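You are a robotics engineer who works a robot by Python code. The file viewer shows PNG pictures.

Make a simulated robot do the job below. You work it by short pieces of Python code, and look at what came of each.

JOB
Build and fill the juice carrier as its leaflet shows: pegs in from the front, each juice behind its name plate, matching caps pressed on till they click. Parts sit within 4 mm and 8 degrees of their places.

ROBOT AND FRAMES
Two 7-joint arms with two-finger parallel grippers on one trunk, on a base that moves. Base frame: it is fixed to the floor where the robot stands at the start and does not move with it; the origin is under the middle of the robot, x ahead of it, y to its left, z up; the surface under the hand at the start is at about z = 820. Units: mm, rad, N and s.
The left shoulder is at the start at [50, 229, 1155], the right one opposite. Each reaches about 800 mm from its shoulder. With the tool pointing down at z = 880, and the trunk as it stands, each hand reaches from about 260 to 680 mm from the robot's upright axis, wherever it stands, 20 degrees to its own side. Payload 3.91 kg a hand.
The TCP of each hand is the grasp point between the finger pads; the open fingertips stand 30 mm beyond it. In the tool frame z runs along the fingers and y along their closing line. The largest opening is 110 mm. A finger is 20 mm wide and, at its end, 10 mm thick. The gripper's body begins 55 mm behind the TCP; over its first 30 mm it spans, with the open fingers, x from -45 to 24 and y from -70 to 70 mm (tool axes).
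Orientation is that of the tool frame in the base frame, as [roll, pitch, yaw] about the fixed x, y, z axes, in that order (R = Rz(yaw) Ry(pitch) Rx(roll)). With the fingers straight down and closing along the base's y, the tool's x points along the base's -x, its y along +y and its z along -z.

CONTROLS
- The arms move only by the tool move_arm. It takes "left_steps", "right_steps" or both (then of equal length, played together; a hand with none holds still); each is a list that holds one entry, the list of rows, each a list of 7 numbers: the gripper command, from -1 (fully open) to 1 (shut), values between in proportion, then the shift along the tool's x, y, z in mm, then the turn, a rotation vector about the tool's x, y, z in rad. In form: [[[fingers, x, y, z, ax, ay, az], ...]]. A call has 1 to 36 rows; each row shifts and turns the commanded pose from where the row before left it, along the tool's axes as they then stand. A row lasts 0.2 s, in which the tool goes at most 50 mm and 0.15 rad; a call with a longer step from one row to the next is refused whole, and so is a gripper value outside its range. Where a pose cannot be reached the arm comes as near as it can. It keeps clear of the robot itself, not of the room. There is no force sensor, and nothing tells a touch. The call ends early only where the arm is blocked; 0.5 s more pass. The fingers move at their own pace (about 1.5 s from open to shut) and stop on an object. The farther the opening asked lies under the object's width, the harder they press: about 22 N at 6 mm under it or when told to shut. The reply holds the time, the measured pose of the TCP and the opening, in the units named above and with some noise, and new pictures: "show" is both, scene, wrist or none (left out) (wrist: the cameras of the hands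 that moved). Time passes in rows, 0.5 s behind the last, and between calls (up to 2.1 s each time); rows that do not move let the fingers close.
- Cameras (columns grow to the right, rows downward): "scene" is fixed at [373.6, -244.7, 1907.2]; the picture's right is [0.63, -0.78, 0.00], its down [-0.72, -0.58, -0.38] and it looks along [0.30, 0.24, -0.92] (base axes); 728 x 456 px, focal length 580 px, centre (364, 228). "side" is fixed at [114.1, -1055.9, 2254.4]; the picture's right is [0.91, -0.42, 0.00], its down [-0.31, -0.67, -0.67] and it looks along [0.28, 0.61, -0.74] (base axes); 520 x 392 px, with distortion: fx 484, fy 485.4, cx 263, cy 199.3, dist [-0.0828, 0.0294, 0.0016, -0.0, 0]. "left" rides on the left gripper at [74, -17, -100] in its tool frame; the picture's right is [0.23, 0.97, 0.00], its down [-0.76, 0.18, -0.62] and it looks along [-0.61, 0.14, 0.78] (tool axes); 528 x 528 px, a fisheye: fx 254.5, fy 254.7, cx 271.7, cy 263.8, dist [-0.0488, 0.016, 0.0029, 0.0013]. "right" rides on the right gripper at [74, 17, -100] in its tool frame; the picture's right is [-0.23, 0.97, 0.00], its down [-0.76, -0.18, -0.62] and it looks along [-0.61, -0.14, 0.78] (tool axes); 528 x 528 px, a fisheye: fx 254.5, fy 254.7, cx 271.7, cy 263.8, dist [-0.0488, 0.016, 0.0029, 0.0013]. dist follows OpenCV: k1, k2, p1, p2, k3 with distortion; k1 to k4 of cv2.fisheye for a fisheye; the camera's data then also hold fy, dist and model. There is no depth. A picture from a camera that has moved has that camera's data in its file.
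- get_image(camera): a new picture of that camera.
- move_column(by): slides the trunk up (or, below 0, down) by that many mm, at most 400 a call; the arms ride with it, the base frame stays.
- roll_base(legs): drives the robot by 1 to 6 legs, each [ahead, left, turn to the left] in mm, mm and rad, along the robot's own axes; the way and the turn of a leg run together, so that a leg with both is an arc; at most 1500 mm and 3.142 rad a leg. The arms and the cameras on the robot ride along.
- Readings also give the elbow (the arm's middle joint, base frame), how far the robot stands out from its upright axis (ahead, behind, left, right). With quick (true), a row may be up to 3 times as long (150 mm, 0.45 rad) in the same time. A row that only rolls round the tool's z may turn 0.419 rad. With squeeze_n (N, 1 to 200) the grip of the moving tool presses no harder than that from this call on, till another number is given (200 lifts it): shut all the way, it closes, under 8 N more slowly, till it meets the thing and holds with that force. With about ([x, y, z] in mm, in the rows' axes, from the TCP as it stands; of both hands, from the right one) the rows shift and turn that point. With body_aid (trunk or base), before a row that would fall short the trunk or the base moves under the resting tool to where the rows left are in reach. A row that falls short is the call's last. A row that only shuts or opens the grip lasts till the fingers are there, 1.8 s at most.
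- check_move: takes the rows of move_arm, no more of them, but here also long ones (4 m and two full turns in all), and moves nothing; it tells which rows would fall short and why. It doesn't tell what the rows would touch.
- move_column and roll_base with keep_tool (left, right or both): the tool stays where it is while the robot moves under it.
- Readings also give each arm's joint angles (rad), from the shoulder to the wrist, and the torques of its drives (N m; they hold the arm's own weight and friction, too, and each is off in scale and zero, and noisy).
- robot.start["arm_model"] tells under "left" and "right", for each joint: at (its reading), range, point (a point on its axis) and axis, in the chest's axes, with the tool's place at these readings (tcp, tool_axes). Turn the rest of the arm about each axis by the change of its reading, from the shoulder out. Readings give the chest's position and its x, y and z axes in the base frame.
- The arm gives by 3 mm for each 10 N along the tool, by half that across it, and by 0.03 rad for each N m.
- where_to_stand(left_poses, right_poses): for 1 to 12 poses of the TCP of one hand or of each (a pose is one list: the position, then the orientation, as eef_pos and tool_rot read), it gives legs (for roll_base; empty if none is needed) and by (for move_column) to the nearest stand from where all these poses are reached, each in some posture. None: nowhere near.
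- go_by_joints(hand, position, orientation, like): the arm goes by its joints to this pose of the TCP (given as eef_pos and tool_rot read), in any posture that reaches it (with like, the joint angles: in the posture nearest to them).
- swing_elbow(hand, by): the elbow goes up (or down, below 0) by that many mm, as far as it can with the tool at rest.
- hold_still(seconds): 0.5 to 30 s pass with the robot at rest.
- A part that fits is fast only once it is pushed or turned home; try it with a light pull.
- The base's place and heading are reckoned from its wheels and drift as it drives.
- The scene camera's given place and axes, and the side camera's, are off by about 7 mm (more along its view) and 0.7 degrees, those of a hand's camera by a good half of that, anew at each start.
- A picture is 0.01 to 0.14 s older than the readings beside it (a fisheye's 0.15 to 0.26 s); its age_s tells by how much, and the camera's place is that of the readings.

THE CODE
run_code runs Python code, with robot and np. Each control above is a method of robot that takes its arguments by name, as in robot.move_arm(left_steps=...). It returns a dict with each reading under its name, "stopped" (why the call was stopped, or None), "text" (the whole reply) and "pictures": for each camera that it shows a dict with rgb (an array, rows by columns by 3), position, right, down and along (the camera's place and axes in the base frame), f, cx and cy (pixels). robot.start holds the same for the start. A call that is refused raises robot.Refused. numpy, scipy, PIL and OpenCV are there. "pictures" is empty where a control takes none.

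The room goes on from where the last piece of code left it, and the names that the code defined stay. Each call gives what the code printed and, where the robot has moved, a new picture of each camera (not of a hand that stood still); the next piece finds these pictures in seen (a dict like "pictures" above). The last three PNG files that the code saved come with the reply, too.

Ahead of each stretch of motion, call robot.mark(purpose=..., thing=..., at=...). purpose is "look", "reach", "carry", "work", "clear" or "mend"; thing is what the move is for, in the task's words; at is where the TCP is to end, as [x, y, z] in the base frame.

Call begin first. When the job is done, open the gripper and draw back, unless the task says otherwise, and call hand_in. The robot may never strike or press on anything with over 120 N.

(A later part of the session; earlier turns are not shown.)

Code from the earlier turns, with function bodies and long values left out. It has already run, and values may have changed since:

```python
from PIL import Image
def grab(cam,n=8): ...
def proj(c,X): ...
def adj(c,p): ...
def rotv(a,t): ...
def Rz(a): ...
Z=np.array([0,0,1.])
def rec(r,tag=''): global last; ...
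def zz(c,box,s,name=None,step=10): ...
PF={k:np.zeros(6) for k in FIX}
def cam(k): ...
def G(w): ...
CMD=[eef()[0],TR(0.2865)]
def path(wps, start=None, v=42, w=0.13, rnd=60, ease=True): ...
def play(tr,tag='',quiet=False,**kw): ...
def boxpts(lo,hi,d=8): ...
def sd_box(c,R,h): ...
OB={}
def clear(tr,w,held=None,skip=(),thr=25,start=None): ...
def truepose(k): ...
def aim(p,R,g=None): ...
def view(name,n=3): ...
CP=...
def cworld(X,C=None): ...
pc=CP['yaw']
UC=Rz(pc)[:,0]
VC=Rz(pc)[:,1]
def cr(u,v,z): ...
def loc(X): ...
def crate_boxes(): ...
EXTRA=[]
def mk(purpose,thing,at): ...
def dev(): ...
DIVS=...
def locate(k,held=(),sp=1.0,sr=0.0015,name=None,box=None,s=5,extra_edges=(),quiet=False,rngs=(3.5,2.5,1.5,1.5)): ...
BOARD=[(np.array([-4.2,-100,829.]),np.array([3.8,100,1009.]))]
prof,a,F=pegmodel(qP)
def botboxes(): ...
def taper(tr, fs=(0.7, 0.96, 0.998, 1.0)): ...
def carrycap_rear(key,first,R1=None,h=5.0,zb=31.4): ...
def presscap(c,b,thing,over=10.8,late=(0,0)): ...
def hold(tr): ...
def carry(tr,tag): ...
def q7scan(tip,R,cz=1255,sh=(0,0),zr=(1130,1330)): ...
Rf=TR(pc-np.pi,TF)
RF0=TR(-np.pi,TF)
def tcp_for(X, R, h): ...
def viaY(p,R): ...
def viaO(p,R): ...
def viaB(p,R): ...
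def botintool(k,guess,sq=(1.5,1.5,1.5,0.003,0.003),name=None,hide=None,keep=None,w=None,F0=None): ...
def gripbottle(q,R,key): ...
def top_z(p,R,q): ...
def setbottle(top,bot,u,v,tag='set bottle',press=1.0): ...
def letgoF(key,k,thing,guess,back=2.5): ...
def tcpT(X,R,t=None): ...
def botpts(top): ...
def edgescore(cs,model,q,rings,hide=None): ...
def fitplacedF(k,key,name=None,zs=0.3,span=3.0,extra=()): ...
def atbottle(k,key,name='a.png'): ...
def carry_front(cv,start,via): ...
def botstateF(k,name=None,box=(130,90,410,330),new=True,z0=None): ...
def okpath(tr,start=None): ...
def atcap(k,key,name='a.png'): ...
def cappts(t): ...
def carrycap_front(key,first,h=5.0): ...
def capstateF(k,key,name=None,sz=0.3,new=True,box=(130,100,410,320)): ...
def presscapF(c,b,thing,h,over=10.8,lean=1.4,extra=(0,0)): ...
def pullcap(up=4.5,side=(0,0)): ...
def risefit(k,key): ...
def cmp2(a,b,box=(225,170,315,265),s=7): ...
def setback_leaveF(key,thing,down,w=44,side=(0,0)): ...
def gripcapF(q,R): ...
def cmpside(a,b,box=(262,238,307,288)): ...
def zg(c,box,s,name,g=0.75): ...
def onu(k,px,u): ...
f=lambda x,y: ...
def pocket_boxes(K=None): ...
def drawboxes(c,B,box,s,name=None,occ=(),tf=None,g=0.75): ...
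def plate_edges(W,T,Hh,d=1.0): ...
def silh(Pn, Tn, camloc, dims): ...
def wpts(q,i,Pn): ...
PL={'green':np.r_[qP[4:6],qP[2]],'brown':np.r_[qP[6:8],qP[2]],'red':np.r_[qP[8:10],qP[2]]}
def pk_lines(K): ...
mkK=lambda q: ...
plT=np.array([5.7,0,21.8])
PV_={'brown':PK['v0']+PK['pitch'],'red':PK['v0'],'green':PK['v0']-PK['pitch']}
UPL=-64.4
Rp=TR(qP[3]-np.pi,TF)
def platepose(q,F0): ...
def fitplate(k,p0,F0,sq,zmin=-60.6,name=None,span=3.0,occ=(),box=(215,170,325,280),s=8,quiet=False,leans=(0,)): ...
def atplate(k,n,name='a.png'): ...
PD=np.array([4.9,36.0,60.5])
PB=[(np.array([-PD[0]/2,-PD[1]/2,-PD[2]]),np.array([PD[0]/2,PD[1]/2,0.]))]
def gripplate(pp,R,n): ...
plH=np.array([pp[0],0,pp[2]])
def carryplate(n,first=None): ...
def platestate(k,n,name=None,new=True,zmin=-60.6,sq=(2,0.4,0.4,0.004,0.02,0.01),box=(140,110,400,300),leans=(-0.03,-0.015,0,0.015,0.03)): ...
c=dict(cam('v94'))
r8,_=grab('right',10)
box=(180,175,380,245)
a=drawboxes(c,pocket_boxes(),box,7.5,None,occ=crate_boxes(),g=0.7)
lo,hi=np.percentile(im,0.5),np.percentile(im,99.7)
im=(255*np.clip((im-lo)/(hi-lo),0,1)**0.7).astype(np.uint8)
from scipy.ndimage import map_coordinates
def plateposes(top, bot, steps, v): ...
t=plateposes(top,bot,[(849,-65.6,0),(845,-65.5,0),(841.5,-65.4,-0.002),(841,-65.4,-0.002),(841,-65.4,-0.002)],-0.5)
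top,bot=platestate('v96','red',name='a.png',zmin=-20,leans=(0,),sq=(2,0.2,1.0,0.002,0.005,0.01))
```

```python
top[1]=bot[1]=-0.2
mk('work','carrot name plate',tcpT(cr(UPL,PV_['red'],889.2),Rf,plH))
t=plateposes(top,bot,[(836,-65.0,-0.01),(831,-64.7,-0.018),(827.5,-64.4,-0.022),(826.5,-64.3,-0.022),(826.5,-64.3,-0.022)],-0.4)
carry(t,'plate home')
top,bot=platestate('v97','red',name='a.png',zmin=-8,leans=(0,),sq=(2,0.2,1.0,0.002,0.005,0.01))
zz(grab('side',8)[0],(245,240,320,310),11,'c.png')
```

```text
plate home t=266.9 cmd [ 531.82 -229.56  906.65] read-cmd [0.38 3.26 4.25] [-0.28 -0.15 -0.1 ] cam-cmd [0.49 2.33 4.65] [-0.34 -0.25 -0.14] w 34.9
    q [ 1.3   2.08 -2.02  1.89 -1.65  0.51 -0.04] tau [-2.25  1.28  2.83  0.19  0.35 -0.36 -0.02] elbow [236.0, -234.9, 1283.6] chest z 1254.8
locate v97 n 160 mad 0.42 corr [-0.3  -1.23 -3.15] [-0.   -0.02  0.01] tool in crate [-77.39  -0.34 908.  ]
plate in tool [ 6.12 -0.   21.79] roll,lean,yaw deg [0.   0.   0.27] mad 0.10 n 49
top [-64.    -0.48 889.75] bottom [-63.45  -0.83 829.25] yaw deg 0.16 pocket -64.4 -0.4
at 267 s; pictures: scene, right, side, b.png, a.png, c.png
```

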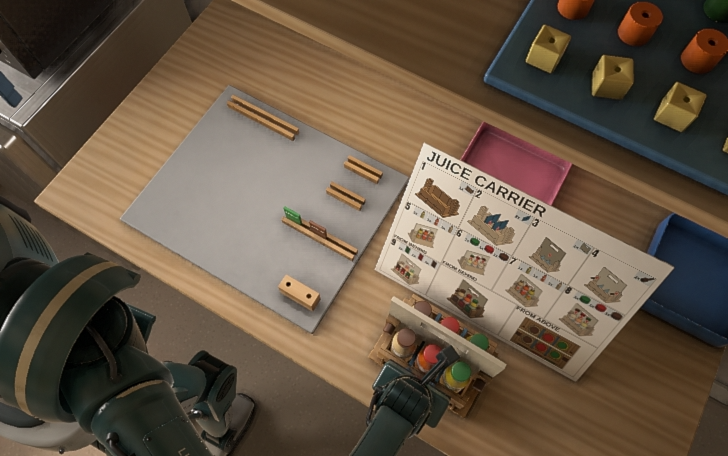

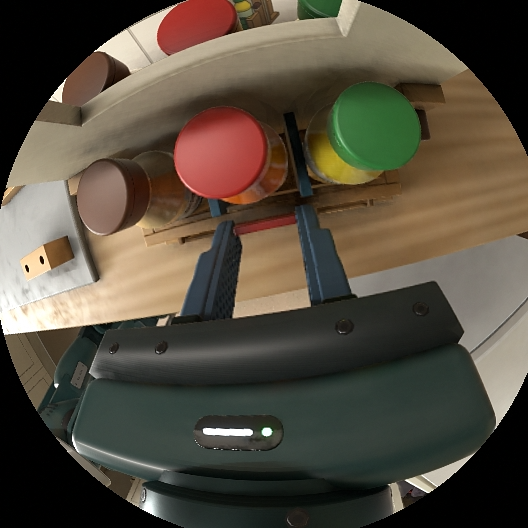

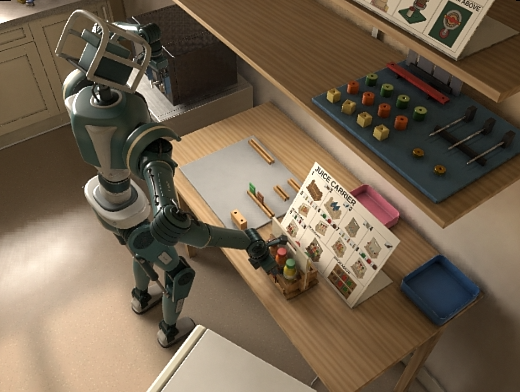

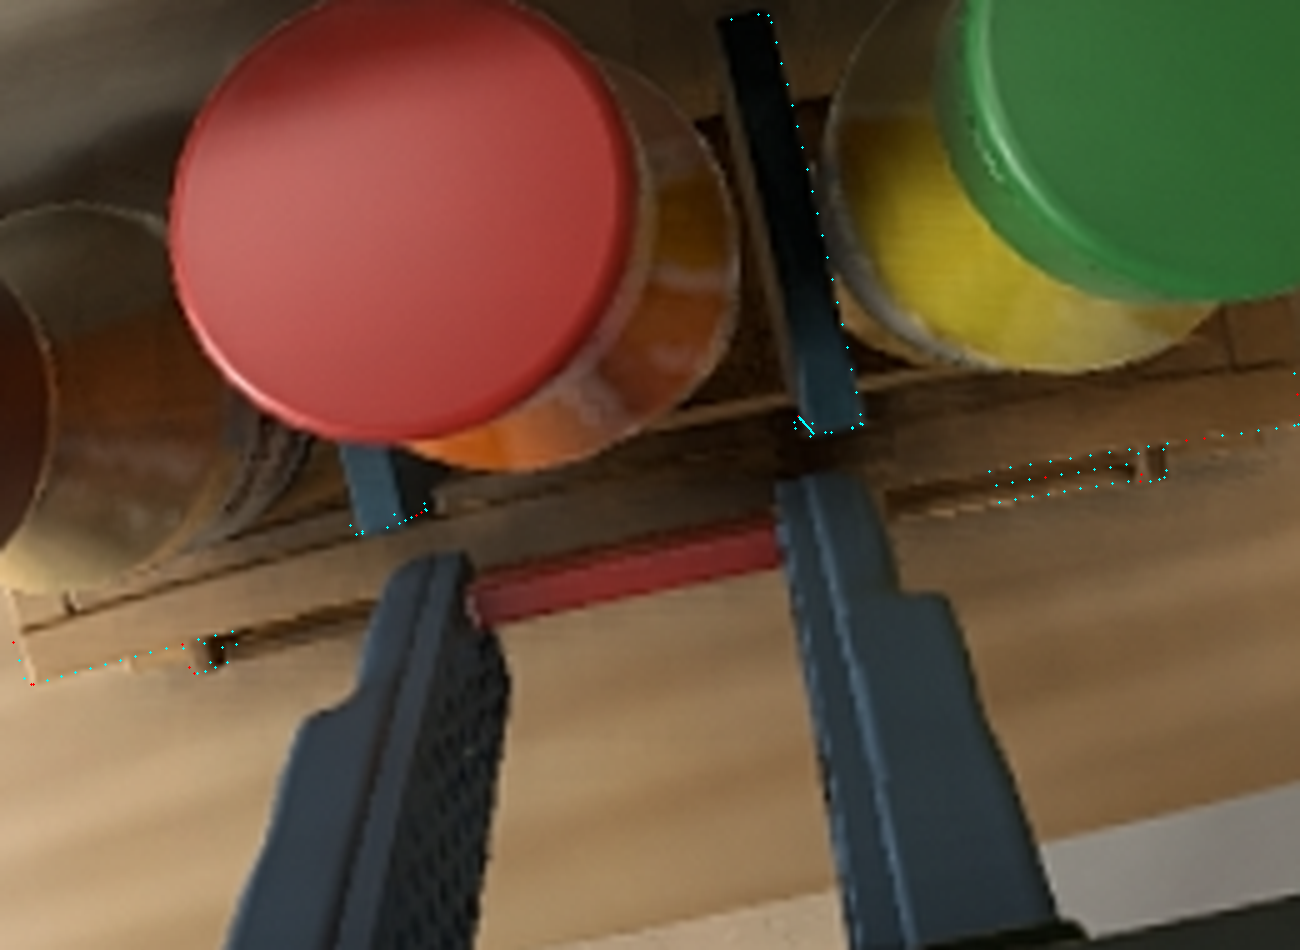

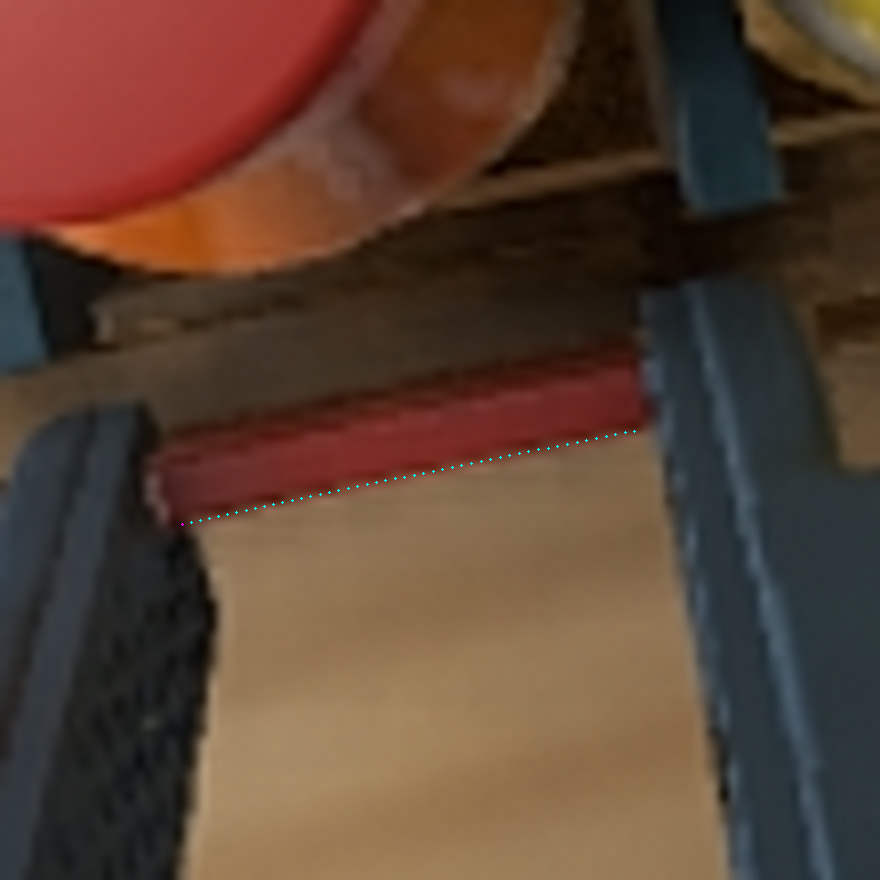

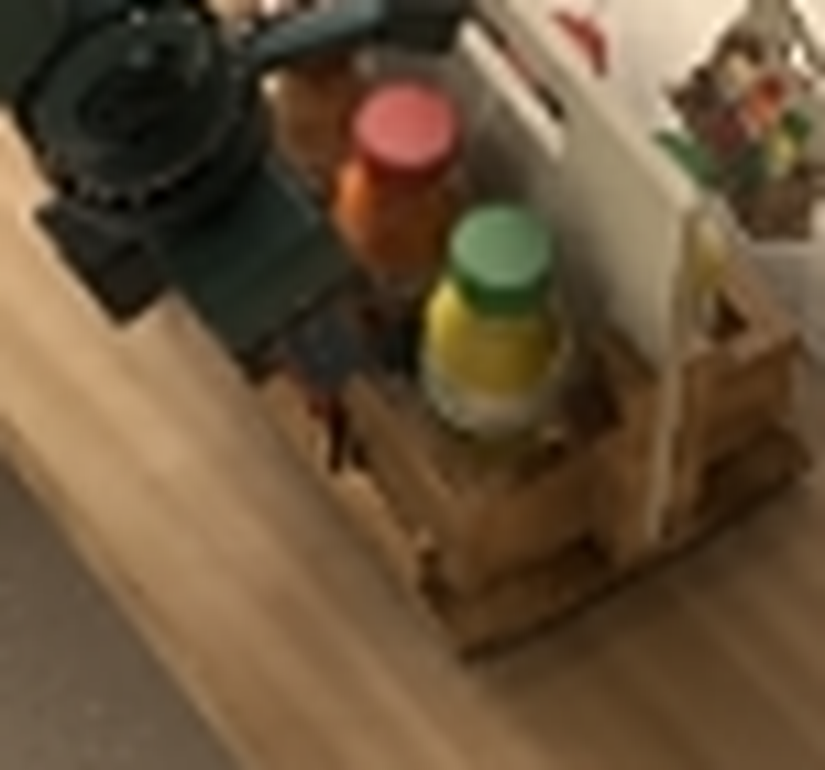

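```python
def leaveplate(n,thing,back=2.6):
    p=CMD[0]+back*Z-0.4*UC; mk('clear',thing,p+30*Z-8*UC)
    play([(p,CMD[1],1.0),(p,CMD[1],G(42)),(p+9*Z-1*UC,CMD[1],G(42)),(p+26*Z-5*UC,CMD[1],G(42))],'let go',quiet=True)
    OB['in_'+n]=sd_box(cr(UPL,PV_[n],860),Rz(pc),np.array([2.5,18,31.5]))
def reachplate(n,start=None):
    pg=tcpT(PL[n],Rp,plT); s=(start or CMD)[0]
    wps=[(tcpT(cr(-72,max(loc(s)[1]+60,95),935),Rf,plT),Rf,G(48)),(tcpT(cr(-50,185,940),Rf,plT),Rf,G(48)),aim(pg+[-6,-10,42],Rp),aim(pg+[0,0,18],Rp),aim(pg,Rp)]
    return pg,taper(path(wps,start=start,rnd=40,v=42))
BP=np.array([2.2,1.2,0.7]); st=(CMD[0]+28.6*Z-5.4*UC,CMD[1])
pg,tr=reachplate('green',st); clear(tr,48,thr=22,start=st)
if okpath(tr,st):
    leaveplate('red','carrot name plate')
    pg,tr=reachplate('green'); mk('reach','apple name plate',pg); play(tr,'to apple plate')
    pp,F,R=atplate('v98','green')
    SC=grab('scene',8)[0]; drawboxes(adj(SC,PF['S']),pocket_boxes()[5:10]+[(np.array([UPL-2.5,-18.4,828.7]),np.array([UPL+2.5,17.6,889.2]))],(360,335,480,425),10,'b.png',occ=crate_boxes(),g=0.9)
```

```text
rows 15 near: {'fing/Fo': (14.6, 0), 'fing/Fb': (14.2, 0), 'fing/pl_green': (5.1, 11), 'fing/pl_brown': (5.2, 11)}
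check: every row is in reach
to apple plate t=271.4 cmd [623.12 147.58 909.97] read-cmd [1.88 1.02 1.03] [-0.06  0.16 -0.29] cam-cmd [2.71 2.01 1.26] [ 0.    0.12 -0.3 ] w 47.9
    q [ 1.37  1.04 -1.95  2.14 -2.36  1.12  1.49] tau [ 9.83  1.31  4.66  1.74 -0.11 -0.1  -0.03] elbow [519.6, -129.5, 1212.2] chest z 1255.8
plate in tool [ 5.52  0.52 22.96] roll,lean,yaw deg [0.   0.37 0.33] mad 0.11 n 166
expected [ 5.35  0.28 22.23] wanted [ 5.7  0.  21.8] world [638.42 150.62 891.52]
at 271 s; pictures: scene, right, side, a.png, b.png
```

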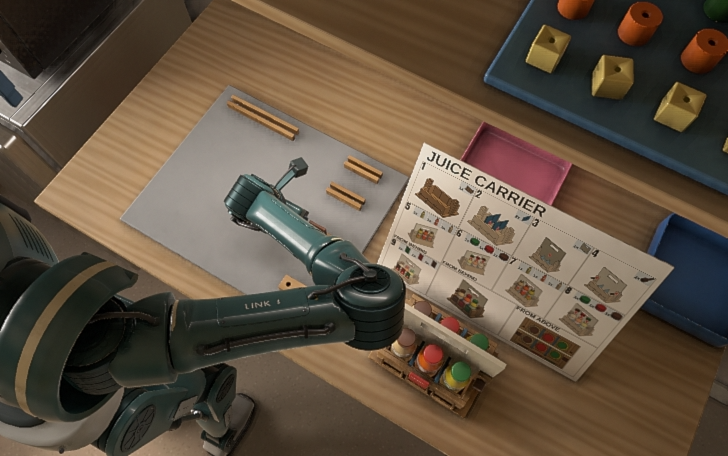

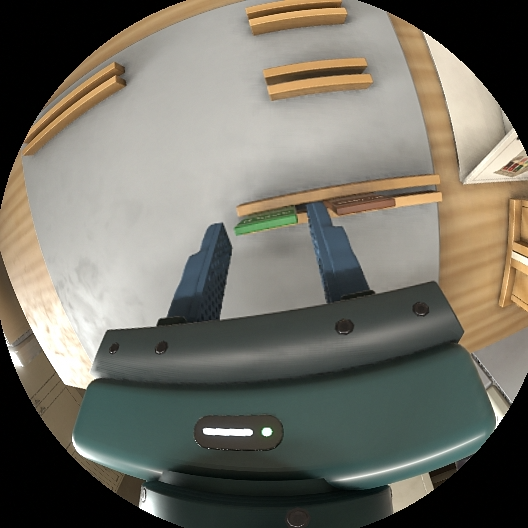

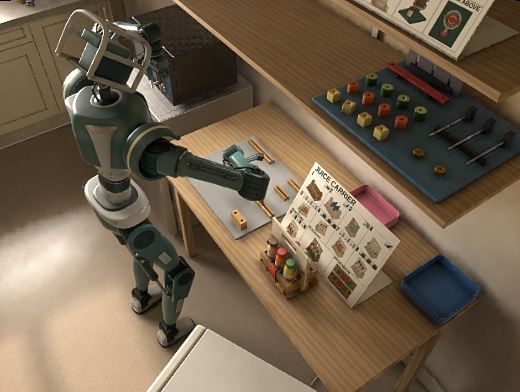

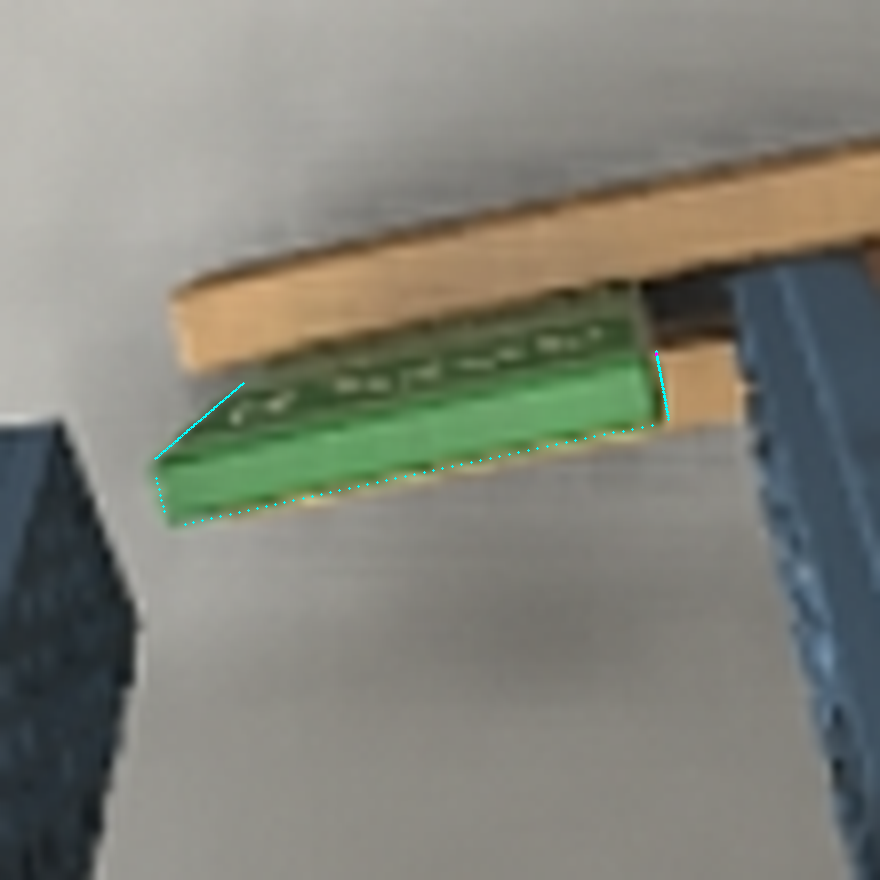

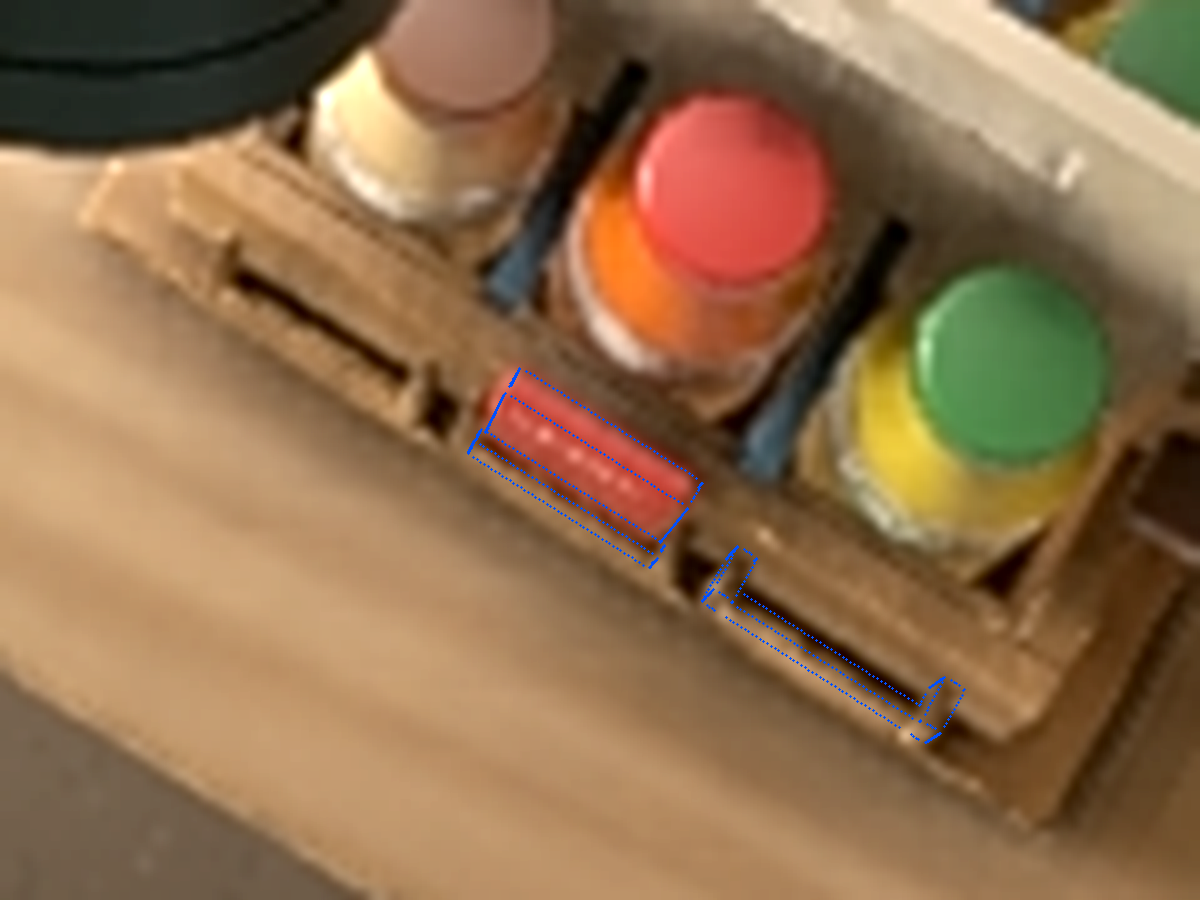

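```python
gripplate(np.array([5.6,0.4,22.6]),R,'green')
view('v99'); p,R=truepose('v99'); pp,F,q=fitplate('v99',plT,RF0.T,[2,0.3,0.4,0.005,0.02,0.02],zmin=-38,name='c.png',span=2.4); print('world',p+R@pp)
plH=np.array([pp[0],0,pp[2]]); heldPl=boxpts(PB[0][0],PB[0][1],5)@RF0+plH
BP=np.array([0.2,1.0,-1.4]); tr=carryplate('green',[(CMD[0]+[-28,-30,76],CMD[1])]); clear(tr,35,held=heldPl,thr=20,skip=['plrail','table'])
if okpath(tr) and 34<last['right_gripper_width']<36.5:
    mk('carry','apple name plate',tcpT(cr(UPL,PV_['green'],889.2),Rf,plH)); carry(tr,'carry apple plate')
    top,bot=platestate('v100','green',name='a.png',sq=(2,0.1,0.4,0.002,0.02,0.01))
```

```text
grip plate t=272.1 cmd [623.35 147.21 909.19] read-cmd [2.95 1.79 0.61] [-0.06  0.16 -0.29] cam-cmd [3.26 0.97 1.78] [ 0.02  0.03 -0.24] w 35.3
    q [ 1.37  1.04 -1.95  2.13 -2.36  1.11  1.49] tau [ 9.58  1.    4.76  1.49 -0.14 -0.09 -0.04] elbow [519.6, -131.8, 1214.5] chest z 1255.8
plate in tool [ 5.35  0.   21.6 ] roll,lean,yaw deg [-0.02  0.44 -0.15] mad 0.10 n 84
world [638.47 150.77 892.09]
rows 19 near: {'fing/pl_brown': (11.6, 1), 'held/pl_brown': (15.4, 3), 'fing/Fb': (11.1, 11), 'held/Fb': (9.8, 11), 'held/divs': (11.8, 15), 'held/in_red': (5.4, 14), 'held/Fo': (17.9, 12), 'held/crate': (6.5, 18), 'held/Fy': (12.8, 18), 'fing/Fy': (20.0, 18)}
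check: every row is in reach
carry apple plate t=276.0 cmd [ 537.99 -281.5   964.36] read-cmd [0.41 2.2  0.54] [-0.18  0.32 -0.1 ] cam-cmd [ 1.05  2.49 -0.16] [-0.13  0.27 -0.22] w 35.1
    q [ 1.46  2.19 -1.88  1.77 -1.47  0.84 -0.32] tau [-2.99  1.08  5.75  0.19  0.19 -0.39  0.04] elbow [203.9, -231.4, 1260.5] chest z 1249.8
locate v100 n 384 mad 0.23 corr [ 0.2  -0.36 -1.13] [ 0.   -0.04  0.01] tool in crate [-76.57 -52.25 963.55]
plate in tool [ 5.45  0.02 21.73] roll,lean,yaw deg [-0.01 -0.14  0.55] mad 0.15 n 165
top [-64.07 -52.33 944.95] bottom [-64.17 -52.44 884.45] yaw deg 0.42 pocket -64.4 -52.85
at 276 s; pictures: scene, right, side, c.png, b.png, a.png
```

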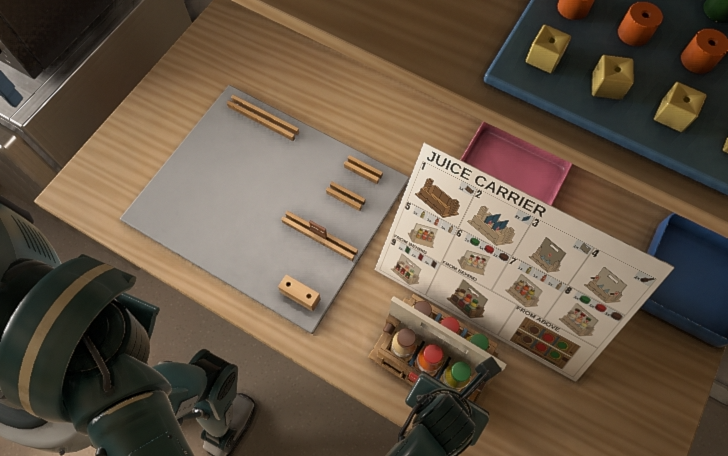

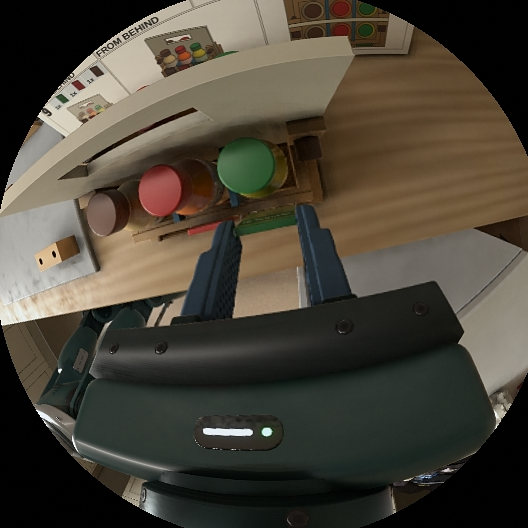

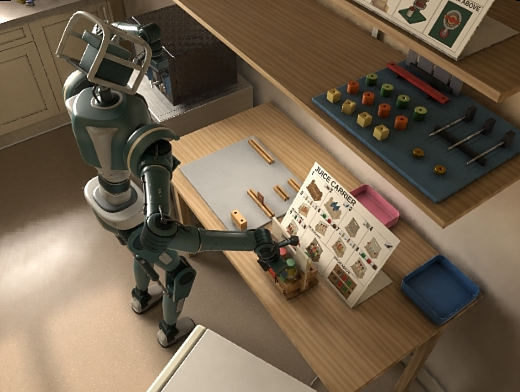

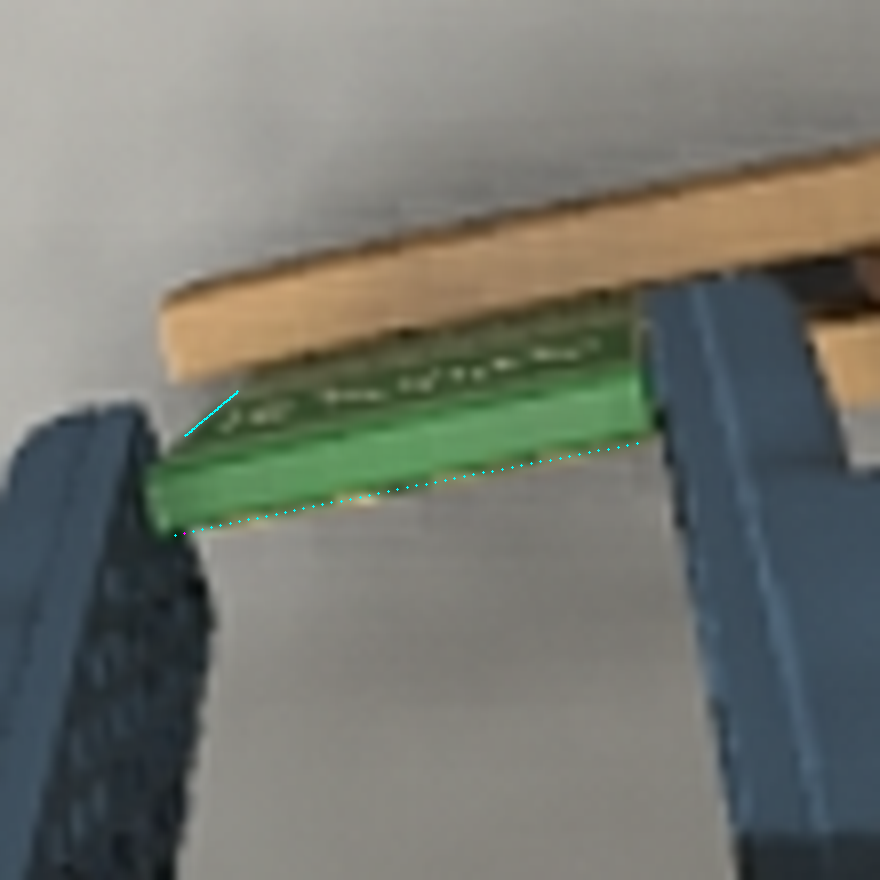

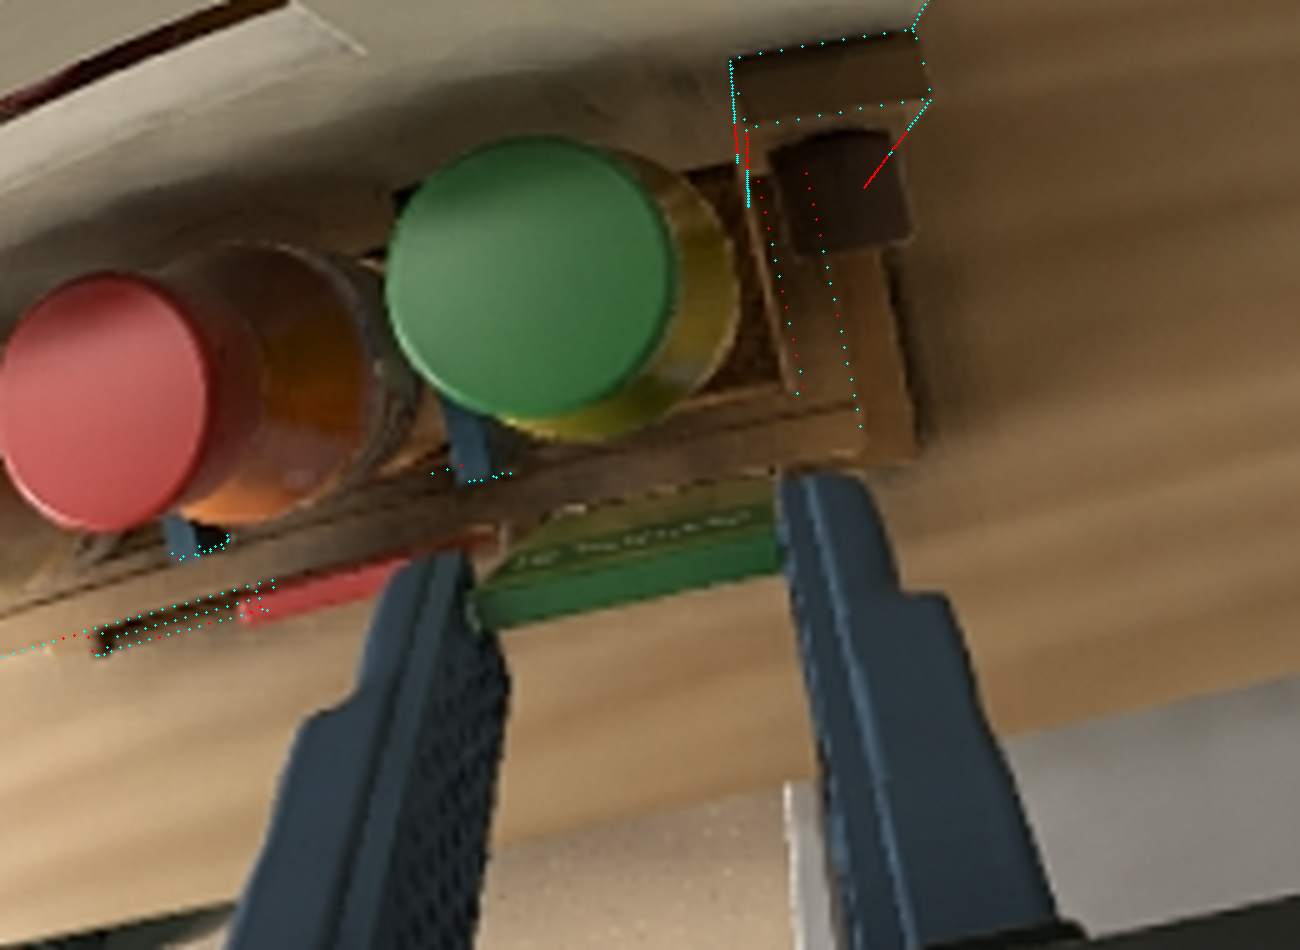

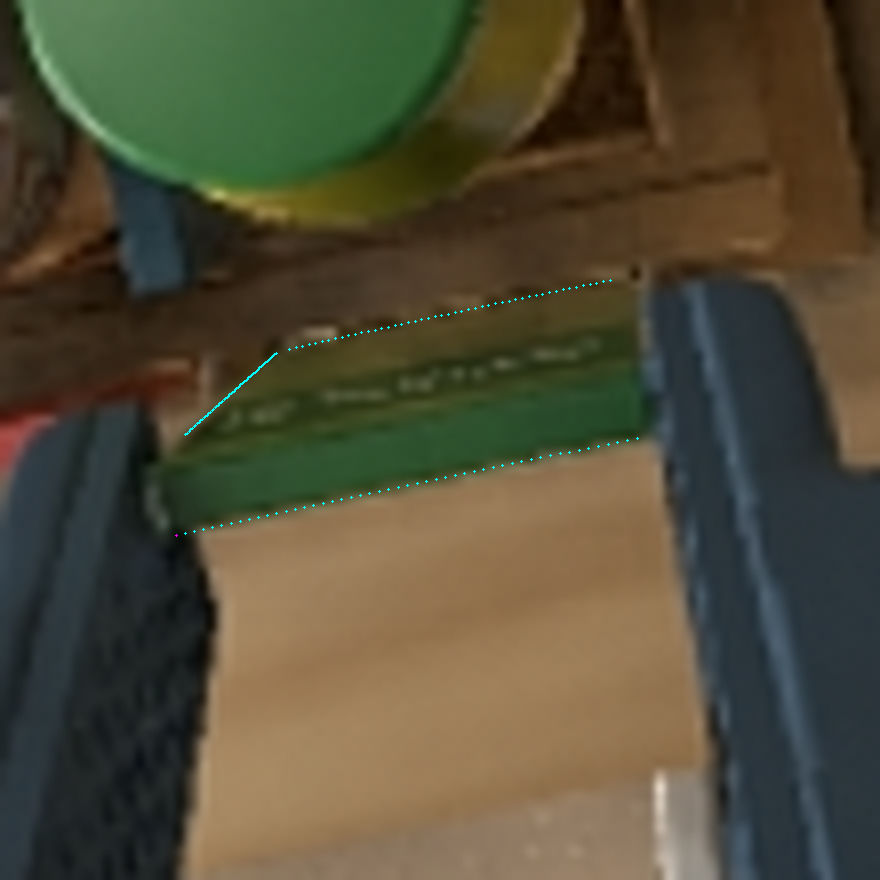

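```python
bot[2]=884.0
t=plateposes(top,bot,[(882,-65.6,0),(874,-65.6,0.004),(864,-65.4,0.02),(856,-65.3,0.033),(853.5,-65.3,0.035),(853.1,-65.3,0.035),(853,-65.3,0.035)],-53.05)
carry(t,'plate down')
def platestate(k,n,name=None,new=True,zmin=-60.6,sq=(2,0.1,0.4,0.002,0.02,0.01),box=(140,110,400,300),leans=(-0.03,-0.015,0,0.015,0.03)):
    if new: view(k)
    hb=[(P.min(0),P.max(0)) for P in [boxpts(PB[0][0]*[1,1,0]+[0,0,-z-10],PB[0][1]+[0,0,-z],5)@RF0+plH for z in range(0,51,10)]]
    ins=[(np.array([UPL-2.5,PV_[j]-18,828.7]),np.array([UPL+2.5,PV_[j]+18,889.3])) for j in PV_ if 'in_'+j in OB]
    pegs=[(np.array([-30,s*88.3-8,899.]),np.array([-14,s*88.3+8,915.])) for s in (1,-1)]
    EXTRA[:]=botboxes()+ins+pegs
    p,R=locate(k,hb,extra_edges=DIVS+BOARD+pocket_boxes(),name='b.png' if name else None,box=box,s=5)
    fr=(R.T@(np.array([CP['x'],CP['y'],0])-p),R.T@Rz(CP['yaw']))
    pp,F,q=fitplate(k,plH,RF0.T,sq,zmin=zmin,name=name,span=1.2,occ=[(fr,crate_boxes(),0.3)],leans=leans)
    top=loc(p+R@pp); bot=loc(p+R@(pp-PD[2]*F[:,2])); Fw=Rz(CP['yaw']).T@R@F
    print('top',top,'bottom',bot,'yaw deg %.2f'%np.degrees(np.arctan2(Fw[1,0],Fw[0,0])),'pocket',UPL,PV_[n]); return top,bot
top,bot=platestate('v101','green',name='a.png',zmin=-30,leans=(0,),sq=(2,0.1,0.4,0.002,0.004,0.01))
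```

```text
plate down t=277.5 cmd [ 536.22 -282.39  932.91] read-cmd [ 0.88  2.59 -0.31] [-0.07  0.28 -0.17] cam-cmd [-0.77  2.18  0.65] [ 0.02  0.3  -0.22] w 35.1
    q [ 1.49  2.17 -2.    1.74 -1.46  0.71 -0.36] tau [-2.07 -0.22  6.03  0.08  0.37 -0.57 -0.02] elbow [209.5, -230.4, 1251.1] chest z 1249.8
locate v101 n 272 mad 0.32 corr [ 0.18 -0.03 -1.89] [ 0.01 -0.04 -0.03] tool in crate [-79.39 -52.42 931.19]
plate in tool [ 5.56  0.   21.61] roll,lean,yaw deg [0.   0.   0.35] mad 0.06 n 72
top [-66.21 -52.46 913.19] bottom [-64.4  -52.44 852.71] yaw deg 0.16 pocket -64.4 -52.85
at 278 s; pictures: scene, right, side, b.png, a.png
```

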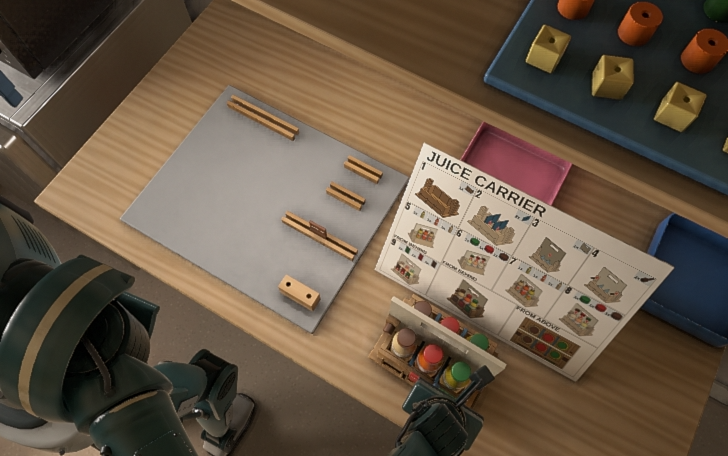

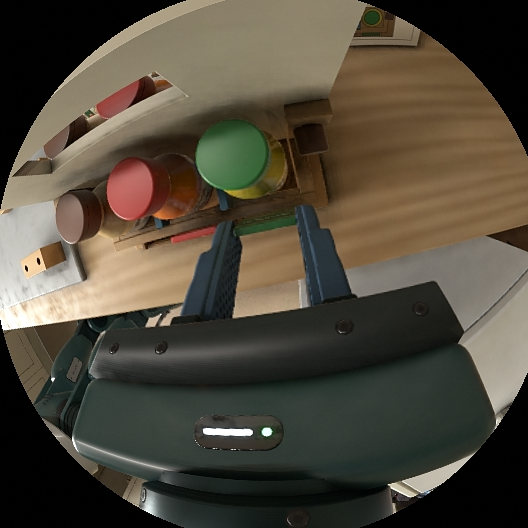

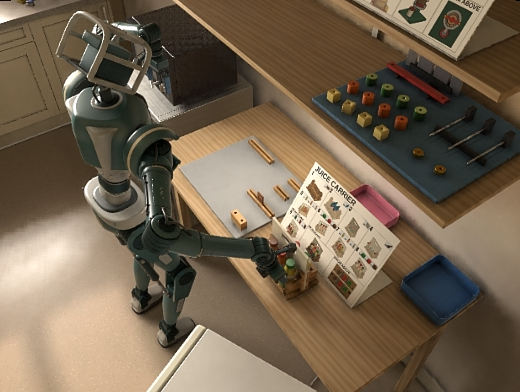

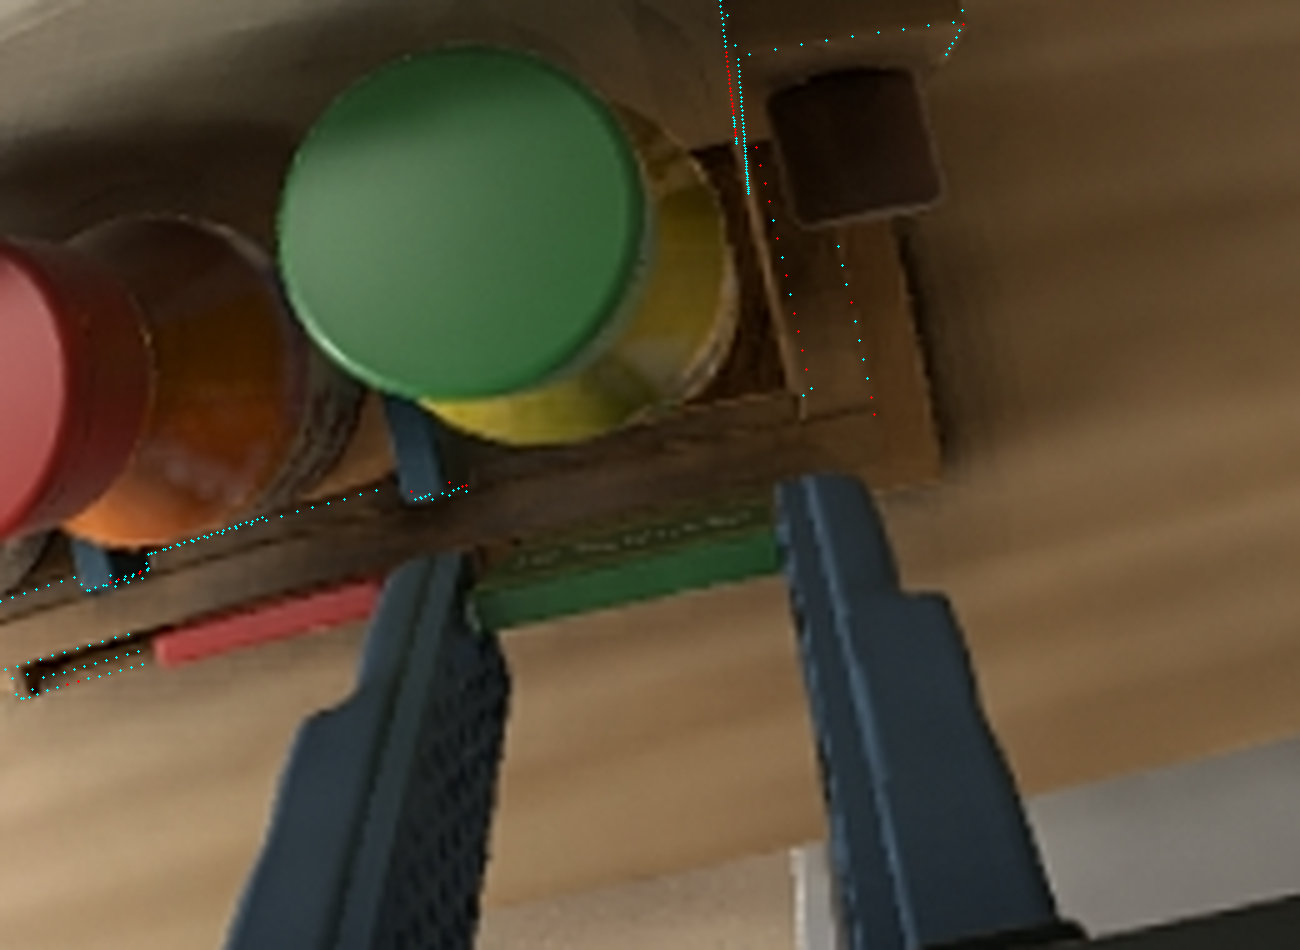

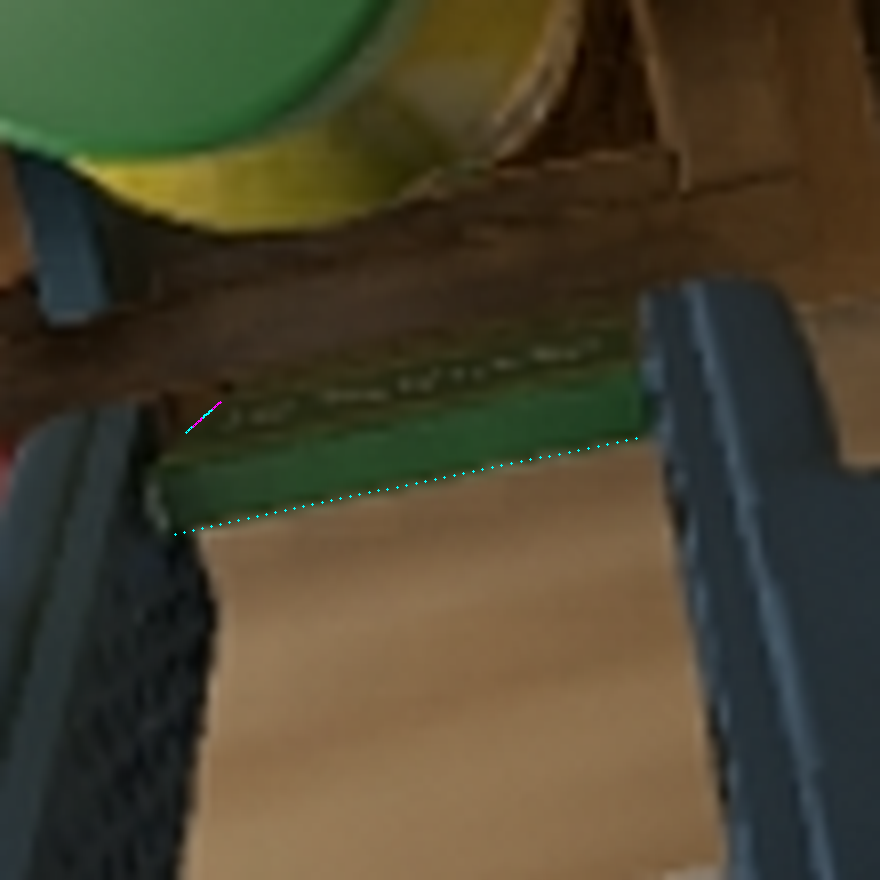

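```python
def plate_in(n,top,bot,vaim,k1,k2,le,thing):
    d0=dev()[2]
    carry(plateposes(top,bot,[(850.5,-65.2,0),(846,-65.2,0),(842,-65.2,-0.002),(841,-65.2,-0.002),(841,-65.2,-0.002)],vaim),'plate in')
    d1=dev()[2]; top,bot=platestate(k1,n,name='a.png',zmin=-20,leans=(0,),sq=(2,0.1,1.0,0.002,0.004,0.01)); print('give',d1-d0)
    if d1-d0>1.8 or bot[2]>843.2: print('BLOCKED?'); return top,bot,False
    bot[2]=0.5*(bot[2]+841); top[1]=bot[1]=0.5*(top[1]+PV_[n])
    mk('work',thing,tcpT(cr(UPL,PV_[n],889.2),Rf,plH))
    carry(plateposes(top,bot,[(836,-65.0,-0.45*le),(831,-64.8,-0.8*le),(827.7,-64.6,-le),(826.8,-64.5,-le),(826.8,-64.5,-le)],PV_[n]),'plate home')
    top,bot=platestate(k2,n,name='a.png',zmin=-8,leans=(0,),sq=(2,0.1,1.0,0.002,0.004,0.01)); print('give',dev()[2]-d0); return top,bot,True
top,bot,ok=plate_in('green',top,bot,-53.0,'v102','v103',0.024,'apple name plate')
```

```text
plate in t=278.6 cmd [ 537.32 -282.81  921.23] read-cmd [-0.42  2.21  1.27] [ 0.15  0.31 -0.03] cam-cmd [-0.36  1.63 -0.24] [ 0.18  0.16 -0.09] w 35.1
    q [ 1.5   2.15 -2.05  1.71 -1.45  0.68 -0.37] tau [-1.6  -0.38  6.15 -0.61  0.2  -0.87 -0.07] elbow [213.9, -230.7, 1252.4] chest z 1249.8
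locate v102 n 266 mad 0.33 corr [ 0.55  0.14 -1.46] [ 0.03 -0.03 -0.05] tool in crate [-78.18 -53.09 920.33]
plate in tool [ 5.62 -0.   21.61] roll,lean,yaw deg [ 0.   -0.    0.21] mad 0.15 n 57
top [-64.96 -53.04 902.34] bottom [-63.16 -52.8  841.87] yaw deg 0.09 pocket -64.4 -52.85
give 0.3946236351174548
plate home t=279.7 cmd [ 538.19 -282.6   906.9 ] read-cmd [0.31 1.9  2.7 ] [ 0.07 -0.34  0.08] cam-cmd [0.25 2.03 1.16] [ 0.16 -0.34 -0.08] w 35.1
    q [ 1.51  2.12 -2.08  1.7  -1.47  0.67 -0.36] tau [-3.26  0.87  4.42 -0.27  0.09 -0.09 -0.02] elbow [220.8, -236.9, 1246.1] chest z 1247.1
locate v103 n 185 mad 0.33 corr [ 0.21  0.18 -2.02] [-0.01 -0.02 -0.04] tool in crate [-77.01 -52.74 907.06]
plate in tool [ 5.59 -0.   21.64] roll,lean,yaw deg [ 0.   -0.    0.23] mad 0.12 n 50
top [-64.07 -52.75 888.84] bottom [-63.17 -52.73 828.35] yaw deg 0.18 pocket -64.4 -52.85
give 2.005289502594792
at 280 s; pictures: scene, right, side, b.png, a.png
```

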